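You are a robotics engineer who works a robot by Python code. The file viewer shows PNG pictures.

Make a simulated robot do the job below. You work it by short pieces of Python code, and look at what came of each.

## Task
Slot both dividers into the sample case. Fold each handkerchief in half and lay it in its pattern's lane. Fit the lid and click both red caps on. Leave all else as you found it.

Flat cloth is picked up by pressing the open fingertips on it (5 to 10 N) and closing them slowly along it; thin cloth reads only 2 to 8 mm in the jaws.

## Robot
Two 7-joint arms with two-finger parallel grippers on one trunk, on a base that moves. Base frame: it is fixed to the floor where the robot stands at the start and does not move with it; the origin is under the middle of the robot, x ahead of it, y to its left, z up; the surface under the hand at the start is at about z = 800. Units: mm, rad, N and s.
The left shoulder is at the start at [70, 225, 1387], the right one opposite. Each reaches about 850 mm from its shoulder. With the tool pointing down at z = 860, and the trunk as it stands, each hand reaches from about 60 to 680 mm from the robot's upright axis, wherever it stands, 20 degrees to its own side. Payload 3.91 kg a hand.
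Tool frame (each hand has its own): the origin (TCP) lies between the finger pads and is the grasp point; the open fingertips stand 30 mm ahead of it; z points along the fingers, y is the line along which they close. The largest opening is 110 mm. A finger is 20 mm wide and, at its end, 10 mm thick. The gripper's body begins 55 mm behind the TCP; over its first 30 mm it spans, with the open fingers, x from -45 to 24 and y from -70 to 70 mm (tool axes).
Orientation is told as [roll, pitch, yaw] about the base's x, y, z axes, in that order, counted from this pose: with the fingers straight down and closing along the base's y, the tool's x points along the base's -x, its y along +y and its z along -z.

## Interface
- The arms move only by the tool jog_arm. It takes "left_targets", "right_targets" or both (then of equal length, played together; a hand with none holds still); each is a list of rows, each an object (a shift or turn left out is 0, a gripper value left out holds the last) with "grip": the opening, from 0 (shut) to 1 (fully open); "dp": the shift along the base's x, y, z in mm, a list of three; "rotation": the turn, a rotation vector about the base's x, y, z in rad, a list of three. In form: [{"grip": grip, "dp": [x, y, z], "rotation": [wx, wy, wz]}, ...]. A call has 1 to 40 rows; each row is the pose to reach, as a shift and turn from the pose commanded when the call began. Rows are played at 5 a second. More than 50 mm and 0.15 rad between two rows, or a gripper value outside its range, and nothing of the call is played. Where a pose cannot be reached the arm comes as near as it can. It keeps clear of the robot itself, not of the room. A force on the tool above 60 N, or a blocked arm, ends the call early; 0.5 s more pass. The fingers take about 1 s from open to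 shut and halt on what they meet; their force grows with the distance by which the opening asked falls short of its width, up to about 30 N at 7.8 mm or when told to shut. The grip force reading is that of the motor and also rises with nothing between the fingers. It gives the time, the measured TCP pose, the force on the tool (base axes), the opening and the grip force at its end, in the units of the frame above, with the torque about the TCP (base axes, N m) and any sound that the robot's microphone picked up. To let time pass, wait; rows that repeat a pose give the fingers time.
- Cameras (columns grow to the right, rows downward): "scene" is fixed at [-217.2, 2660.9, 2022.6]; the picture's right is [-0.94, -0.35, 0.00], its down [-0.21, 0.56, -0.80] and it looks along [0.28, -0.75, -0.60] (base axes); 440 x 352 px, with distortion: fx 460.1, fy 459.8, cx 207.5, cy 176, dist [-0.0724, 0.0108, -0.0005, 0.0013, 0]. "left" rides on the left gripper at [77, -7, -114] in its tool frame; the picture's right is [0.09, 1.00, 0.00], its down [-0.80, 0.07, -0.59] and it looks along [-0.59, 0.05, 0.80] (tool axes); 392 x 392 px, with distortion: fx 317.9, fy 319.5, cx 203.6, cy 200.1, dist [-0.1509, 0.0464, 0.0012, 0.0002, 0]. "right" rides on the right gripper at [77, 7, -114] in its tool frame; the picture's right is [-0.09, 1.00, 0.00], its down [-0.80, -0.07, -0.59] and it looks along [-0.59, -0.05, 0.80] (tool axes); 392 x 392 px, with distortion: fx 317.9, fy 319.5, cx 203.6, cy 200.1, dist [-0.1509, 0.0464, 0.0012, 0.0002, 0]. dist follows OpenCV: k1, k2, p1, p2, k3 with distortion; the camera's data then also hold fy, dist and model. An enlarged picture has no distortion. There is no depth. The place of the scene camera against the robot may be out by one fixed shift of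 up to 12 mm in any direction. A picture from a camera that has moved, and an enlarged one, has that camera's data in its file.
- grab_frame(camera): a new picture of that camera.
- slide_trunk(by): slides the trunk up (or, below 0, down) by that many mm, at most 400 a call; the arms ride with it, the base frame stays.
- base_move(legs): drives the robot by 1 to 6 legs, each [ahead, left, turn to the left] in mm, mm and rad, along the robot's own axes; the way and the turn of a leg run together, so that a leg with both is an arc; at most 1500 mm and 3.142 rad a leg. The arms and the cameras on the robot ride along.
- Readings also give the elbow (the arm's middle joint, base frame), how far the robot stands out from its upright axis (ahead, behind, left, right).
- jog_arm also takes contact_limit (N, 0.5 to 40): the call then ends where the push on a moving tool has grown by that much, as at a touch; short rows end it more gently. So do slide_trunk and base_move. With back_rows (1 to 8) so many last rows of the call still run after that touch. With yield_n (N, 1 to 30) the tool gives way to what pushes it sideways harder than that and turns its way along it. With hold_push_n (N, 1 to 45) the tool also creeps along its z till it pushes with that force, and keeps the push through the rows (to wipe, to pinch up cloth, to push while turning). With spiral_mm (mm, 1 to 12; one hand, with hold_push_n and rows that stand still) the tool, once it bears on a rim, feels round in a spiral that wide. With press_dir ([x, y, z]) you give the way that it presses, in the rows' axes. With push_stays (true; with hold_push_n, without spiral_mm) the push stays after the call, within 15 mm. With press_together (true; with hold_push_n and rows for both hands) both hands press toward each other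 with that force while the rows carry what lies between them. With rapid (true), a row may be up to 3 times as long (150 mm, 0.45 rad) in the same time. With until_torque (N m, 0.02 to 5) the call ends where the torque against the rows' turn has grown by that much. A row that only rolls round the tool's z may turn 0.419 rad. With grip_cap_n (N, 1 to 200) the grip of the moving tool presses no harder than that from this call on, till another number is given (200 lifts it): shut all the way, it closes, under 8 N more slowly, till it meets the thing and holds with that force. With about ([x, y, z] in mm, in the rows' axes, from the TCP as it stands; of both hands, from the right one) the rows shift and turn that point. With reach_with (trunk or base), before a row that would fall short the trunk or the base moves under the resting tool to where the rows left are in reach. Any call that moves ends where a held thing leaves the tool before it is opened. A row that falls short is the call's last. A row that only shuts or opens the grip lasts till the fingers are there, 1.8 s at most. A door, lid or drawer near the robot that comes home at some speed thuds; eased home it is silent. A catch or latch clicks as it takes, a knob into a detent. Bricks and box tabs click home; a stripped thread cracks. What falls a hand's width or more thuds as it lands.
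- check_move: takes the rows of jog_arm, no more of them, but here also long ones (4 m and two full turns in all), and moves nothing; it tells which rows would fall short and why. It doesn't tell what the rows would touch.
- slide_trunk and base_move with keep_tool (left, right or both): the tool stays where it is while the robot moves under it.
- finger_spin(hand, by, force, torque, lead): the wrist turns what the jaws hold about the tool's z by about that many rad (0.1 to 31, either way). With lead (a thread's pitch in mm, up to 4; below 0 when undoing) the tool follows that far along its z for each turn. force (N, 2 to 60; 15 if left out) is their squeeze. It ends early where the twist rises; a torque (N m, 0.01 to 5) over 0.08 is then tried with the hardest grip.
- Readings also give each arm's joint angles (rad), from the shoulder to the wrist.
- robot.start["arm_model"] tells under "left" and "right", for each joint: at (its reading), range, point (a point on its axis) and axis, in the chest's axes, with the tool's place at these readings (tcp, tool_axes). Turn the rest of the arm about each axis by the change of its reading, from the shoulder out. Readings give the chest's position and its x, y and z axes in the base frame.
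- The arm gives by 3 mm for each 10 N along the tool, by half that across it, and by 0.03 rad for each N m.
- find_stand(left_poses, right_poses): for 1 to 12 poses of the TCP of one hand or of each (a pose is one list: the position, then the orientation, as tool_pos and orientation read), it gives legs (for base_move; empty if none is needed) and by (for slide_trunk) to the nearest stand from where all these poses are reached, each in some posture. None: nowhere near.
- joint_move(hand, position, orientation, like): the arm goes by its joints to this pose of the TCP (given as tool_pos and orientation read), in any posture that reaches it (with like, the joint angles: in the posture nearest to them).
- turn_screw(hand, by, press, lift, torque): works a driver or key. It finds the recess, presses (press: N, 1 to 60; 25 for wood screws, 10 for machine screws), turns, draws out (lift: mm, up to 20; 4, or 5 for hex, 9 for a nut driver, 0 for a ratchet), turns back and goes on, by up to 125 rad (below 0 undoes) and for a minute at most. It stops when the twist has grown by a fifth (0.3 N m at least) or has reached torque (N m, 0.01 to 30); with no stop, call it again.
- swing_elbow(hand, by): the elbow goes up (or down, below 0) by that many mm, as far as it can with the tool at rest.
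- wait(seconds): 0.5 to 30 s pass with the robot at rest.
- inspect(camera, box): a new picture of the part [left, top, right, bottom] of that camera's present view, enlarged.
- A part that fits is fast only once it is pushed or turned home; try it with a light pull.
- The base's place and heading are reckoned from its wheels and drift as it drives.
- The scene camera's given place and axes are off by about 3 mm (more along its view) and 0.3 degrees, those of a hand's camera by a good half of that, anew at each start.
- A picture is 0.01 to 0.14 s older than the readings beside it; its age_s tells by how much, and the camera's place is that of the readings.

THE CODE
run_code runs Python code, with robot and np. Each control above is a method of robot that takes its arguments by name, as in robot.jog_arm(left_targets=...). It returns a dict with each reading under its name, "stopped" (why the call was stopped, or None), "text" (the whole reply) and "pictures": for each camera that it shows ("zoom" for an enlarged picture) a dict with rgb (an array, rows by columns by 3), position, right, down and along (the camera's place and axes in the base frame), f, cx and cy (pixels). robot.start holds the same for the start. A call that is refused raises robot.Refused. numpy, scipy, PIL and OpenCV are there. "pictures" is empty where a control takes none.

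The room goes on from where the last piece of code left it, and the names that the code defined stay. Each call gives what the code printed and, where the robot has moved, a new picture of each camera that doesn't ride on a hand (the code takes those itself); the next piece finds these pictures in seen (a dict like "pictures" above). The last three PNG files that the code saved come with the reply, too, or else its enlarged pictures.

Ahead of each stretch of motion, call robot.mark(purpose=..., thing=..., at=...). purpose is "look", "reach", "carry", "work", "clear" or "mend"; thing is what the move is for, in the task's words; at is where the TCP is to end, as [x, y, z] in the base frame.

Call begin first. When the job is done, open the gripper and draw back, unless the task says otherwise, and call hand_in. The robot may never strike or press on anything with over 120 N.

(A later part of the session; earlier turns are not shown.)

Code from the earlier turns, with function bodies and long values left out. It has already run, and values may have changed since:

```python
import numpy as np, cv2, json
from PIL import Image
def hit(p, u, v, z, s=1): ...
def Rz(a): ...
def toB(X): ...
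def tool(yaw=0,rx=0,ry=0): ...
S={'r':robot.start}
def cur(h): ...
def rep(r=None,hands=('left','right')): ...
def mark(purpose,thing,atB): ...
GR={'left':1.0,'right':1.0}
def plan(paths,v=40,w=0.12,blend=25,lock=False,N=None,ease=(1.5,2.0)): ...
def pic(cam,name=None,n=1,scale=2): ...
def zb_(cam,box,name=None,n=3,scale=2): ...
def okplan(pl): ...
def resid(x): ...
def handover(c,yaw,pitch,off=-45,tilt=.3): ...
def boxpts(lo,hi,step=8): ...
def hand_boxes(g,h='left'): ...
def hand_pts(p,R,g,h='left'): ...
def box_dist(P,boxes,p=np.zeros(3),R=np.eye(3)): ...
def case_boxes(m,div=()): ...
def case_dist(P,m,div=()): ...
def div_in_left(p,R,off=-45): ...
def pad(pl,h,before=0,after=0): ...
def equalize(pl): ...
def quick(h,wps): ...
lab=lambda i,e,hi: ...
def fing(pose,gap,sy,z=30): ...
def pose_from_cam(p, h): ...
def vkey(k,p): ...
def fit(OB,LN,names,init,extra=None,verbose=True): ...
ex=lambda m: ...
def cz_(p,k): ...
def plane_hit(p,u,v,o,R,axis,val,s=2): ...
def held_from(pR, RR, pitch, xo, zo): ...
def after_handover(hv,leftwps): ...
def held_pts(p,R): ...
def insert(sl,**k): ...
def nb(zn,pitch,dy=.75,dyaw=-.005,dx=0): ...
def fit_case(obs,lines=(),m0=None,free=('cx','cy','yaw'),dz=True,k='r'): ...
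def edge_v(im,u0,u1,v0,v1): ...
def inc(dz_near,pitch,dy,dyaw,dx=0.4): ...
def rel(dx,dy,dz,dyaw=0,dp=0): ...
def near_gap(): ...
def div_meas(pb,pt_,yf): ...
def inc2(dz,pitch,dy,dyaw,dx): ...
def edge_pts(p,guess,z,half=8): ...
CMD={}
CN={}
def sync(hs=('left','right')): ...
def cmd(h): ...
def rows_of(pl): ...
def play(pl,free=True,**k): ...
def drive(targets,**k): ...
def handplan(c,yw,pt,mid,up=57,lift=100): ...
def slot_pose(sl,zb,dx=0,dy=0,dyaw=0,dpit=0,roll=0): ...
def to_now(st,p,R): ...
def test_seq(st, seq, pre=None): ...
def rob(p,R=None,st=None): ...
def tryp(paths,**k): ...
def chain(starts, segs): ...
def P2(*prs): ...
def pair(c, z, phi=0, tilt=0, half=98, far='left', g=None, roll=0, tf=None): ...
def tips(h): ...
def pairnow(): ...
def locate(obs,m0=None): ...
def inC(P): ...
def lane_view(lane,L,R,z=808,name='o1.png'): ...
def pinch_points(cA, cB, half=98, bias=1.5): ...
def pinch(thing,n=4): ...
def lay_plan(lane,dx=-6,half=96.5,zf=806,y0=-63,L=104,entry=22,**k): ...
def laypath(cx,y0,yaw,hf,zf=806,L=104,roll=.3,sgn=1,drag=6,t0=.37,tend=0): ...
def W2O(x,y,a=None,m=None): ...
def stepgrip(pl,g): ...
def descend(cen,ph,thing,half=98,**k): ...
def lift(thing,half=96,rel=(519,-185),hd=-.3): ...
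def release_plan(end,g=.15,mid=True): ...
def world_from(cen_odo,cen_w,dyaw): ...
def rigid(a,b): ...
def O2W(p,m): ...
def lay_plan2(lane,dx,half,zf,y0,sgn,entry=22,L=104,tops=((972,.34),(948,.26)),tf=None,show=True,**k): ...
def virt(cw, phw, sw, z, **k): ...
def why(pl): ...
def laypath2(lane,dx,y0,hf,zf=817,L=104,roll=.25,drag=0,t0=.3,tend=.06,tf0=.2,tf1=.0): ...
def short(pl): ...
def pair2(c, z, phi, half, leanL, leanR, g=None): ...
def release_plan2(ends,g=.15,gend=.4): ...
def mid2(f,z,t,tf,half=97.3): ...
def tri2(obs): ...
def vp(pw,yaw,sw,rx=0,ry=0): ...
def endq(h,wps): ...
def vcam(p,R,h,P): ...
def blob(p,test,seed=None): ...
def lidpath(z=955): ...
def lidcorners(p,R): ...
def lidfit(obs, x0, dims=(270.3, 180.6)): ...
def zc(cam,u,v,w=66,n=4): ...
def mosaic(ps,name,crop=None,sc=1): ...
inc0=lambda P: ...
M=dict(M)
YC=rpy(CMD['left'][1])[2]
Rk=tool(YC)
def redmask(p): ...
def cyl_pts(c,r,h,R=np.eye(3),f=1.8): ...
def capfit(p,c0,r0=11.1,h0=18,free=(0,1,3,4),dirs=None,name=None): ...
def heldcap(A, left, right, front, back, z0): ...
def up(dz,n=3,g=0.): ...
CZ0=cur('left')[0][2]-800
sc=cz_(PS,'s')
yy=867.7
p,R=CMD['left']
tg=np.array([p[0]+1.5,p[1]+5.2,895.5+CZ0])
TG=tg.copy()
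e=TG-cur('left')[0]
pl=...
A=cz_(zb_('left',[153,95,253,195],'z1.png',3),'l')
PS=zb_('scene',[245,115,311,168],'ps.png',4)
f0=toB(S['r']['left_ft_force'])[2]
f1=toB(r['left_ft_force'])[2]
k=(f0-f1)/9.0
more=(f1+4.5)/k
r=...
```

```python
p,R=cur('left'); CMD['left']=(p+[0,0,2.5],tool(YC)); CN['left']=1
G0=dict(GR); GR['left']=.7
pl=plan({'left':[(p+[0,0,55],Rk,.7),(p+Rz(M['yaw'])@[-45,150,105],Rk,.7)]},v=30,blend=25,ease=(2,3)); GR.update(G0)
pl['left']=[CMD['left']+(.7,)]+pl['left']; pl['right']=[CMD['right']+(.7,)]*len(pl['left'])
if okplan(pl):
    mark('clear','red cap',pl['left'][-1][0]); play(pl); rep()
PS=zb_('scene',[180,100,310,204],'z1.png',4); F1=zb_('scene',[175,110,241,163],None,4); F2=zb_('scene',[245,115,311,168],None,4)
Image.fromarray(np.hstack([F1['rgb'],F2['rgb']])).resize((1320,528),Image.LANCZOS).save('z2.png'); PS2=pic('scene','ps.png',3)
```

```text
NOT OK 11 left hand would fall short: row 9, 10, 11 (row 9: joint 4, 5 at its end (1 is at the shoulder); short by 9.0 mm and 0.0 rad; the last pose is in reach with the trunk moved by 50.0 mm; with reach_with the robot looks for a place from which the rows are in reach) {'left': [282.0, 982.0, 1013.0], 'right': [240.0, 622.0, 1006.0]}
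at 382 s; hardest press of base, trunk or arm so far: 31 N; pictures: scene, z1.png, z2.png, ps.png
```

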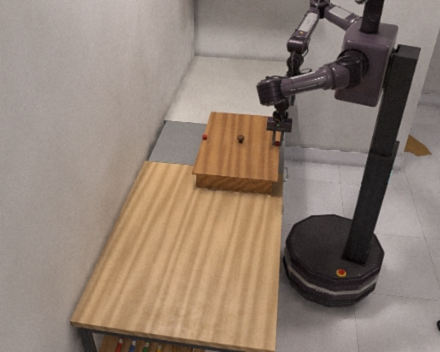

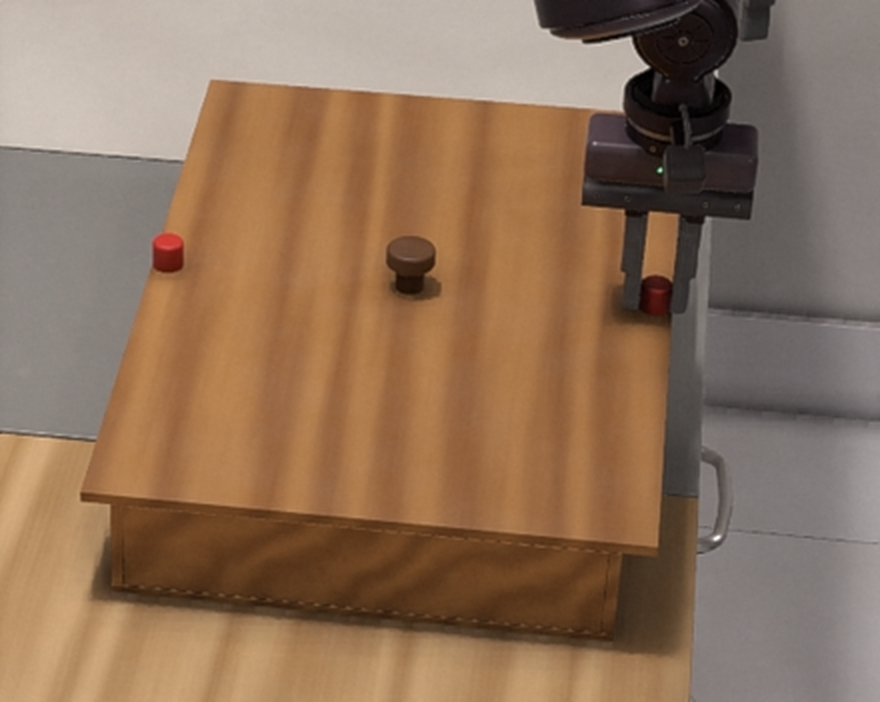

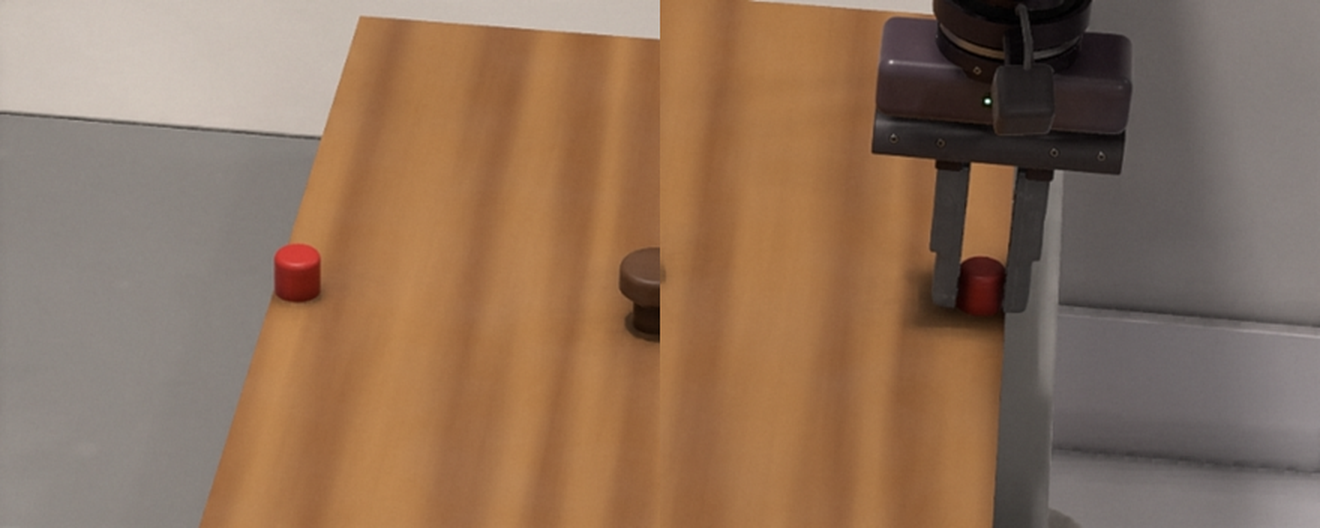

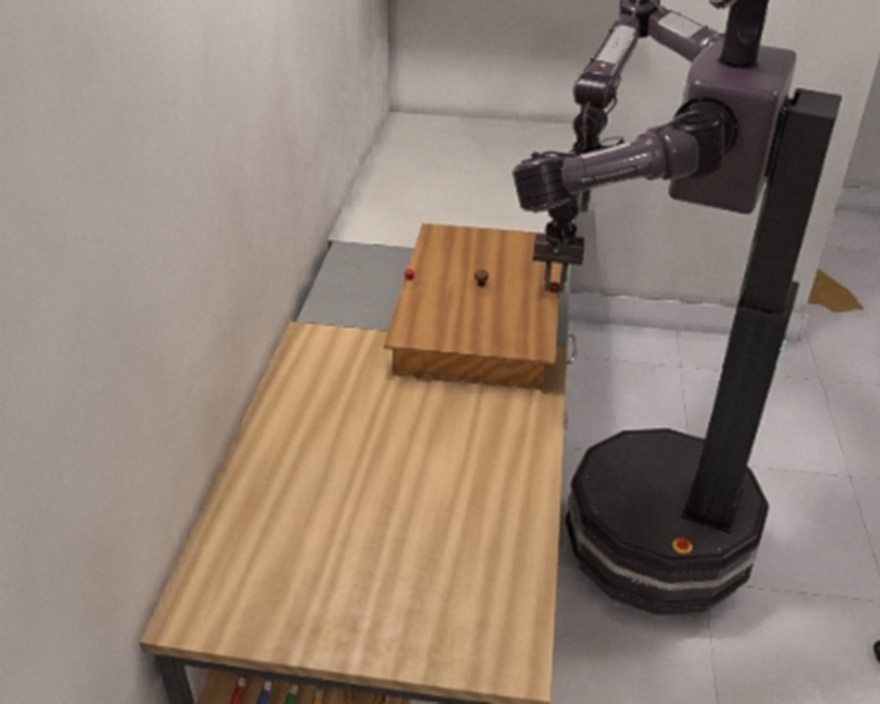

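```python
for off in ([0,90,110],[10,60,105],[0,0,110]):
    G0=dict(GR); GR['left']=.7
    pl=plan({'left':[(p+[0,0,55],Rk,.7),(p+Rz(M['yaw'])@off,Rk,.7)]},v=28,blend=25,ease=(2,3)); GR.update(G0)
    pl['left']=[CMD['left']+(.7,)]+pl['left']; pl['right']=[CMD['right']+(.7,)]*len(pl['left'])
    if okplan(pl):
        mark('clear','red cap',pl['left'][-1][0]); play(pl); rep(); break
PS=zb_('scene',[180,100,310,204],'z1.png',4); PL=pic('left','pl.png',3); PS2=pic('scene','ps.png',3)
```

```text
track left [-0.   0.7  0.7] [0. 0. 2.]
   track right [-0.4  0.4  0. ] [0. 3. 1.]
t 386.1 stopped: None stand [-59.07, 841.015, -0.393] chest z 1325.6
  left [317.2, 935.9, 1024.2] [0.0, 0.0, -1.668] gap 76.6 gf 0.0 F [-0.5, -2.1, 1.3] T [0.07, -0.2, 0.05] q [1.79, 1.15, -1.97, 2.41, -1.37, -0.09, 1.52]
  right [239.9, 622.4, 1006.5] [0.005, 0.007, 0.306] gap 77.4 gf 0.1 F [-3.6, -0.1, -2.8] T [-0.15, -0.53, -0.12] q [1.8, 0.5, -2.01, 2.11, -1.19, 0.01, 2.44]
  > left joints allow a turn about the tool's z of: [4.538, -1.396]
  > right joints allow a turn about the tool's z of: [0.524, -5.585]
  > hardest press of base, trunk or arm so far: 31 N
  > stops so far: 4
at 386 s; hardest press of base, trunk or arm so far: 31 N; pictures: scene, z1.png, pl.png, ps.png
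```

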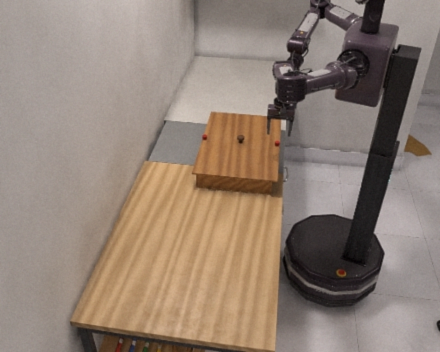

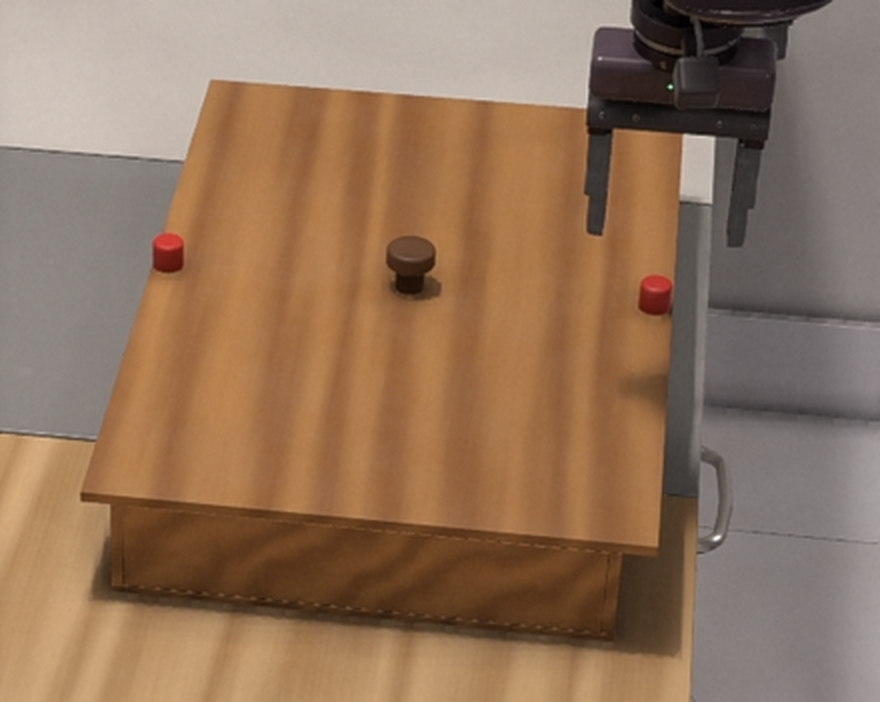

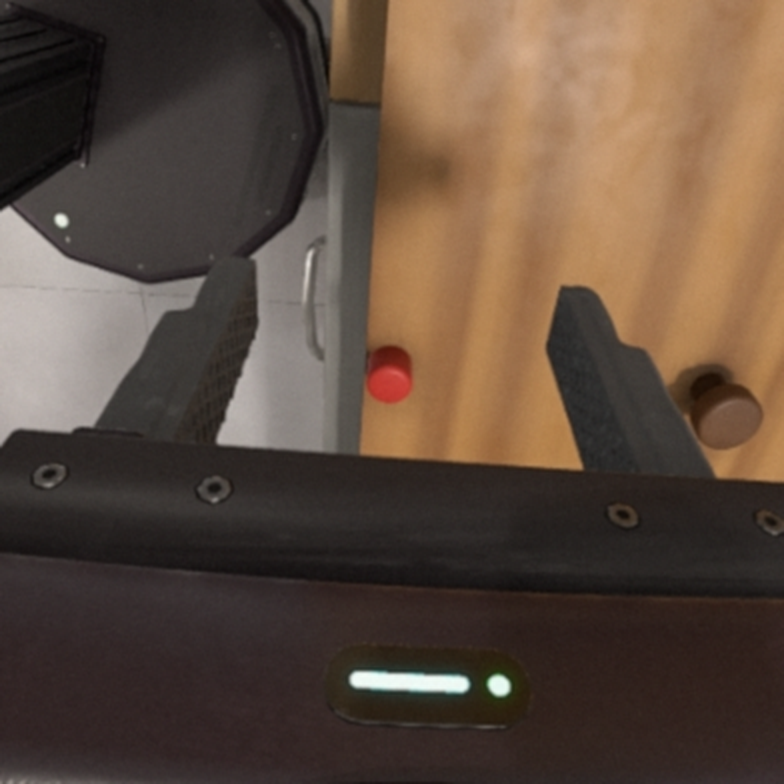

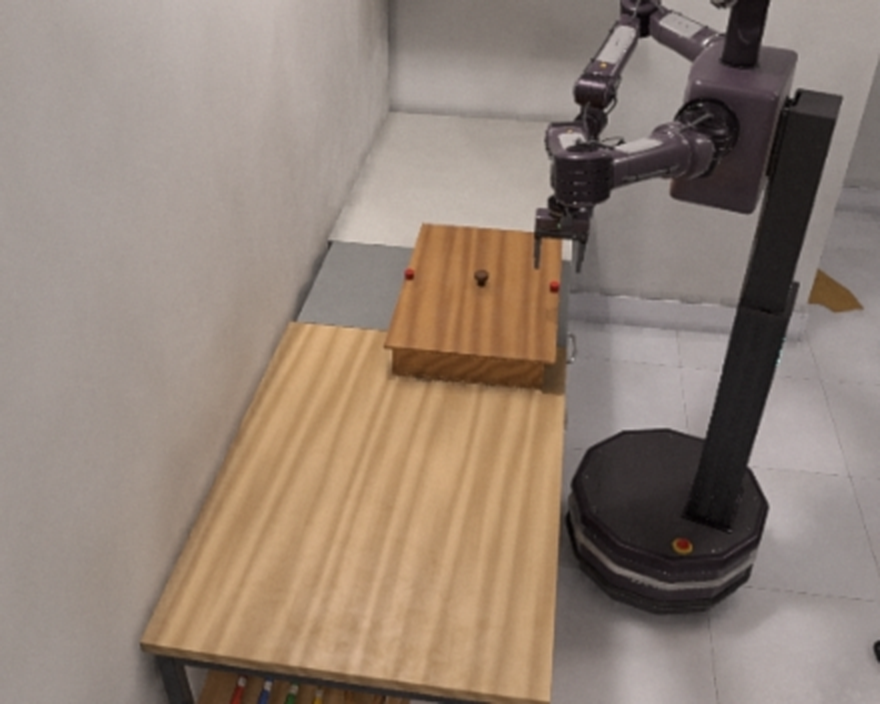

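Request:
hand_in()

```text
Handed in.
```

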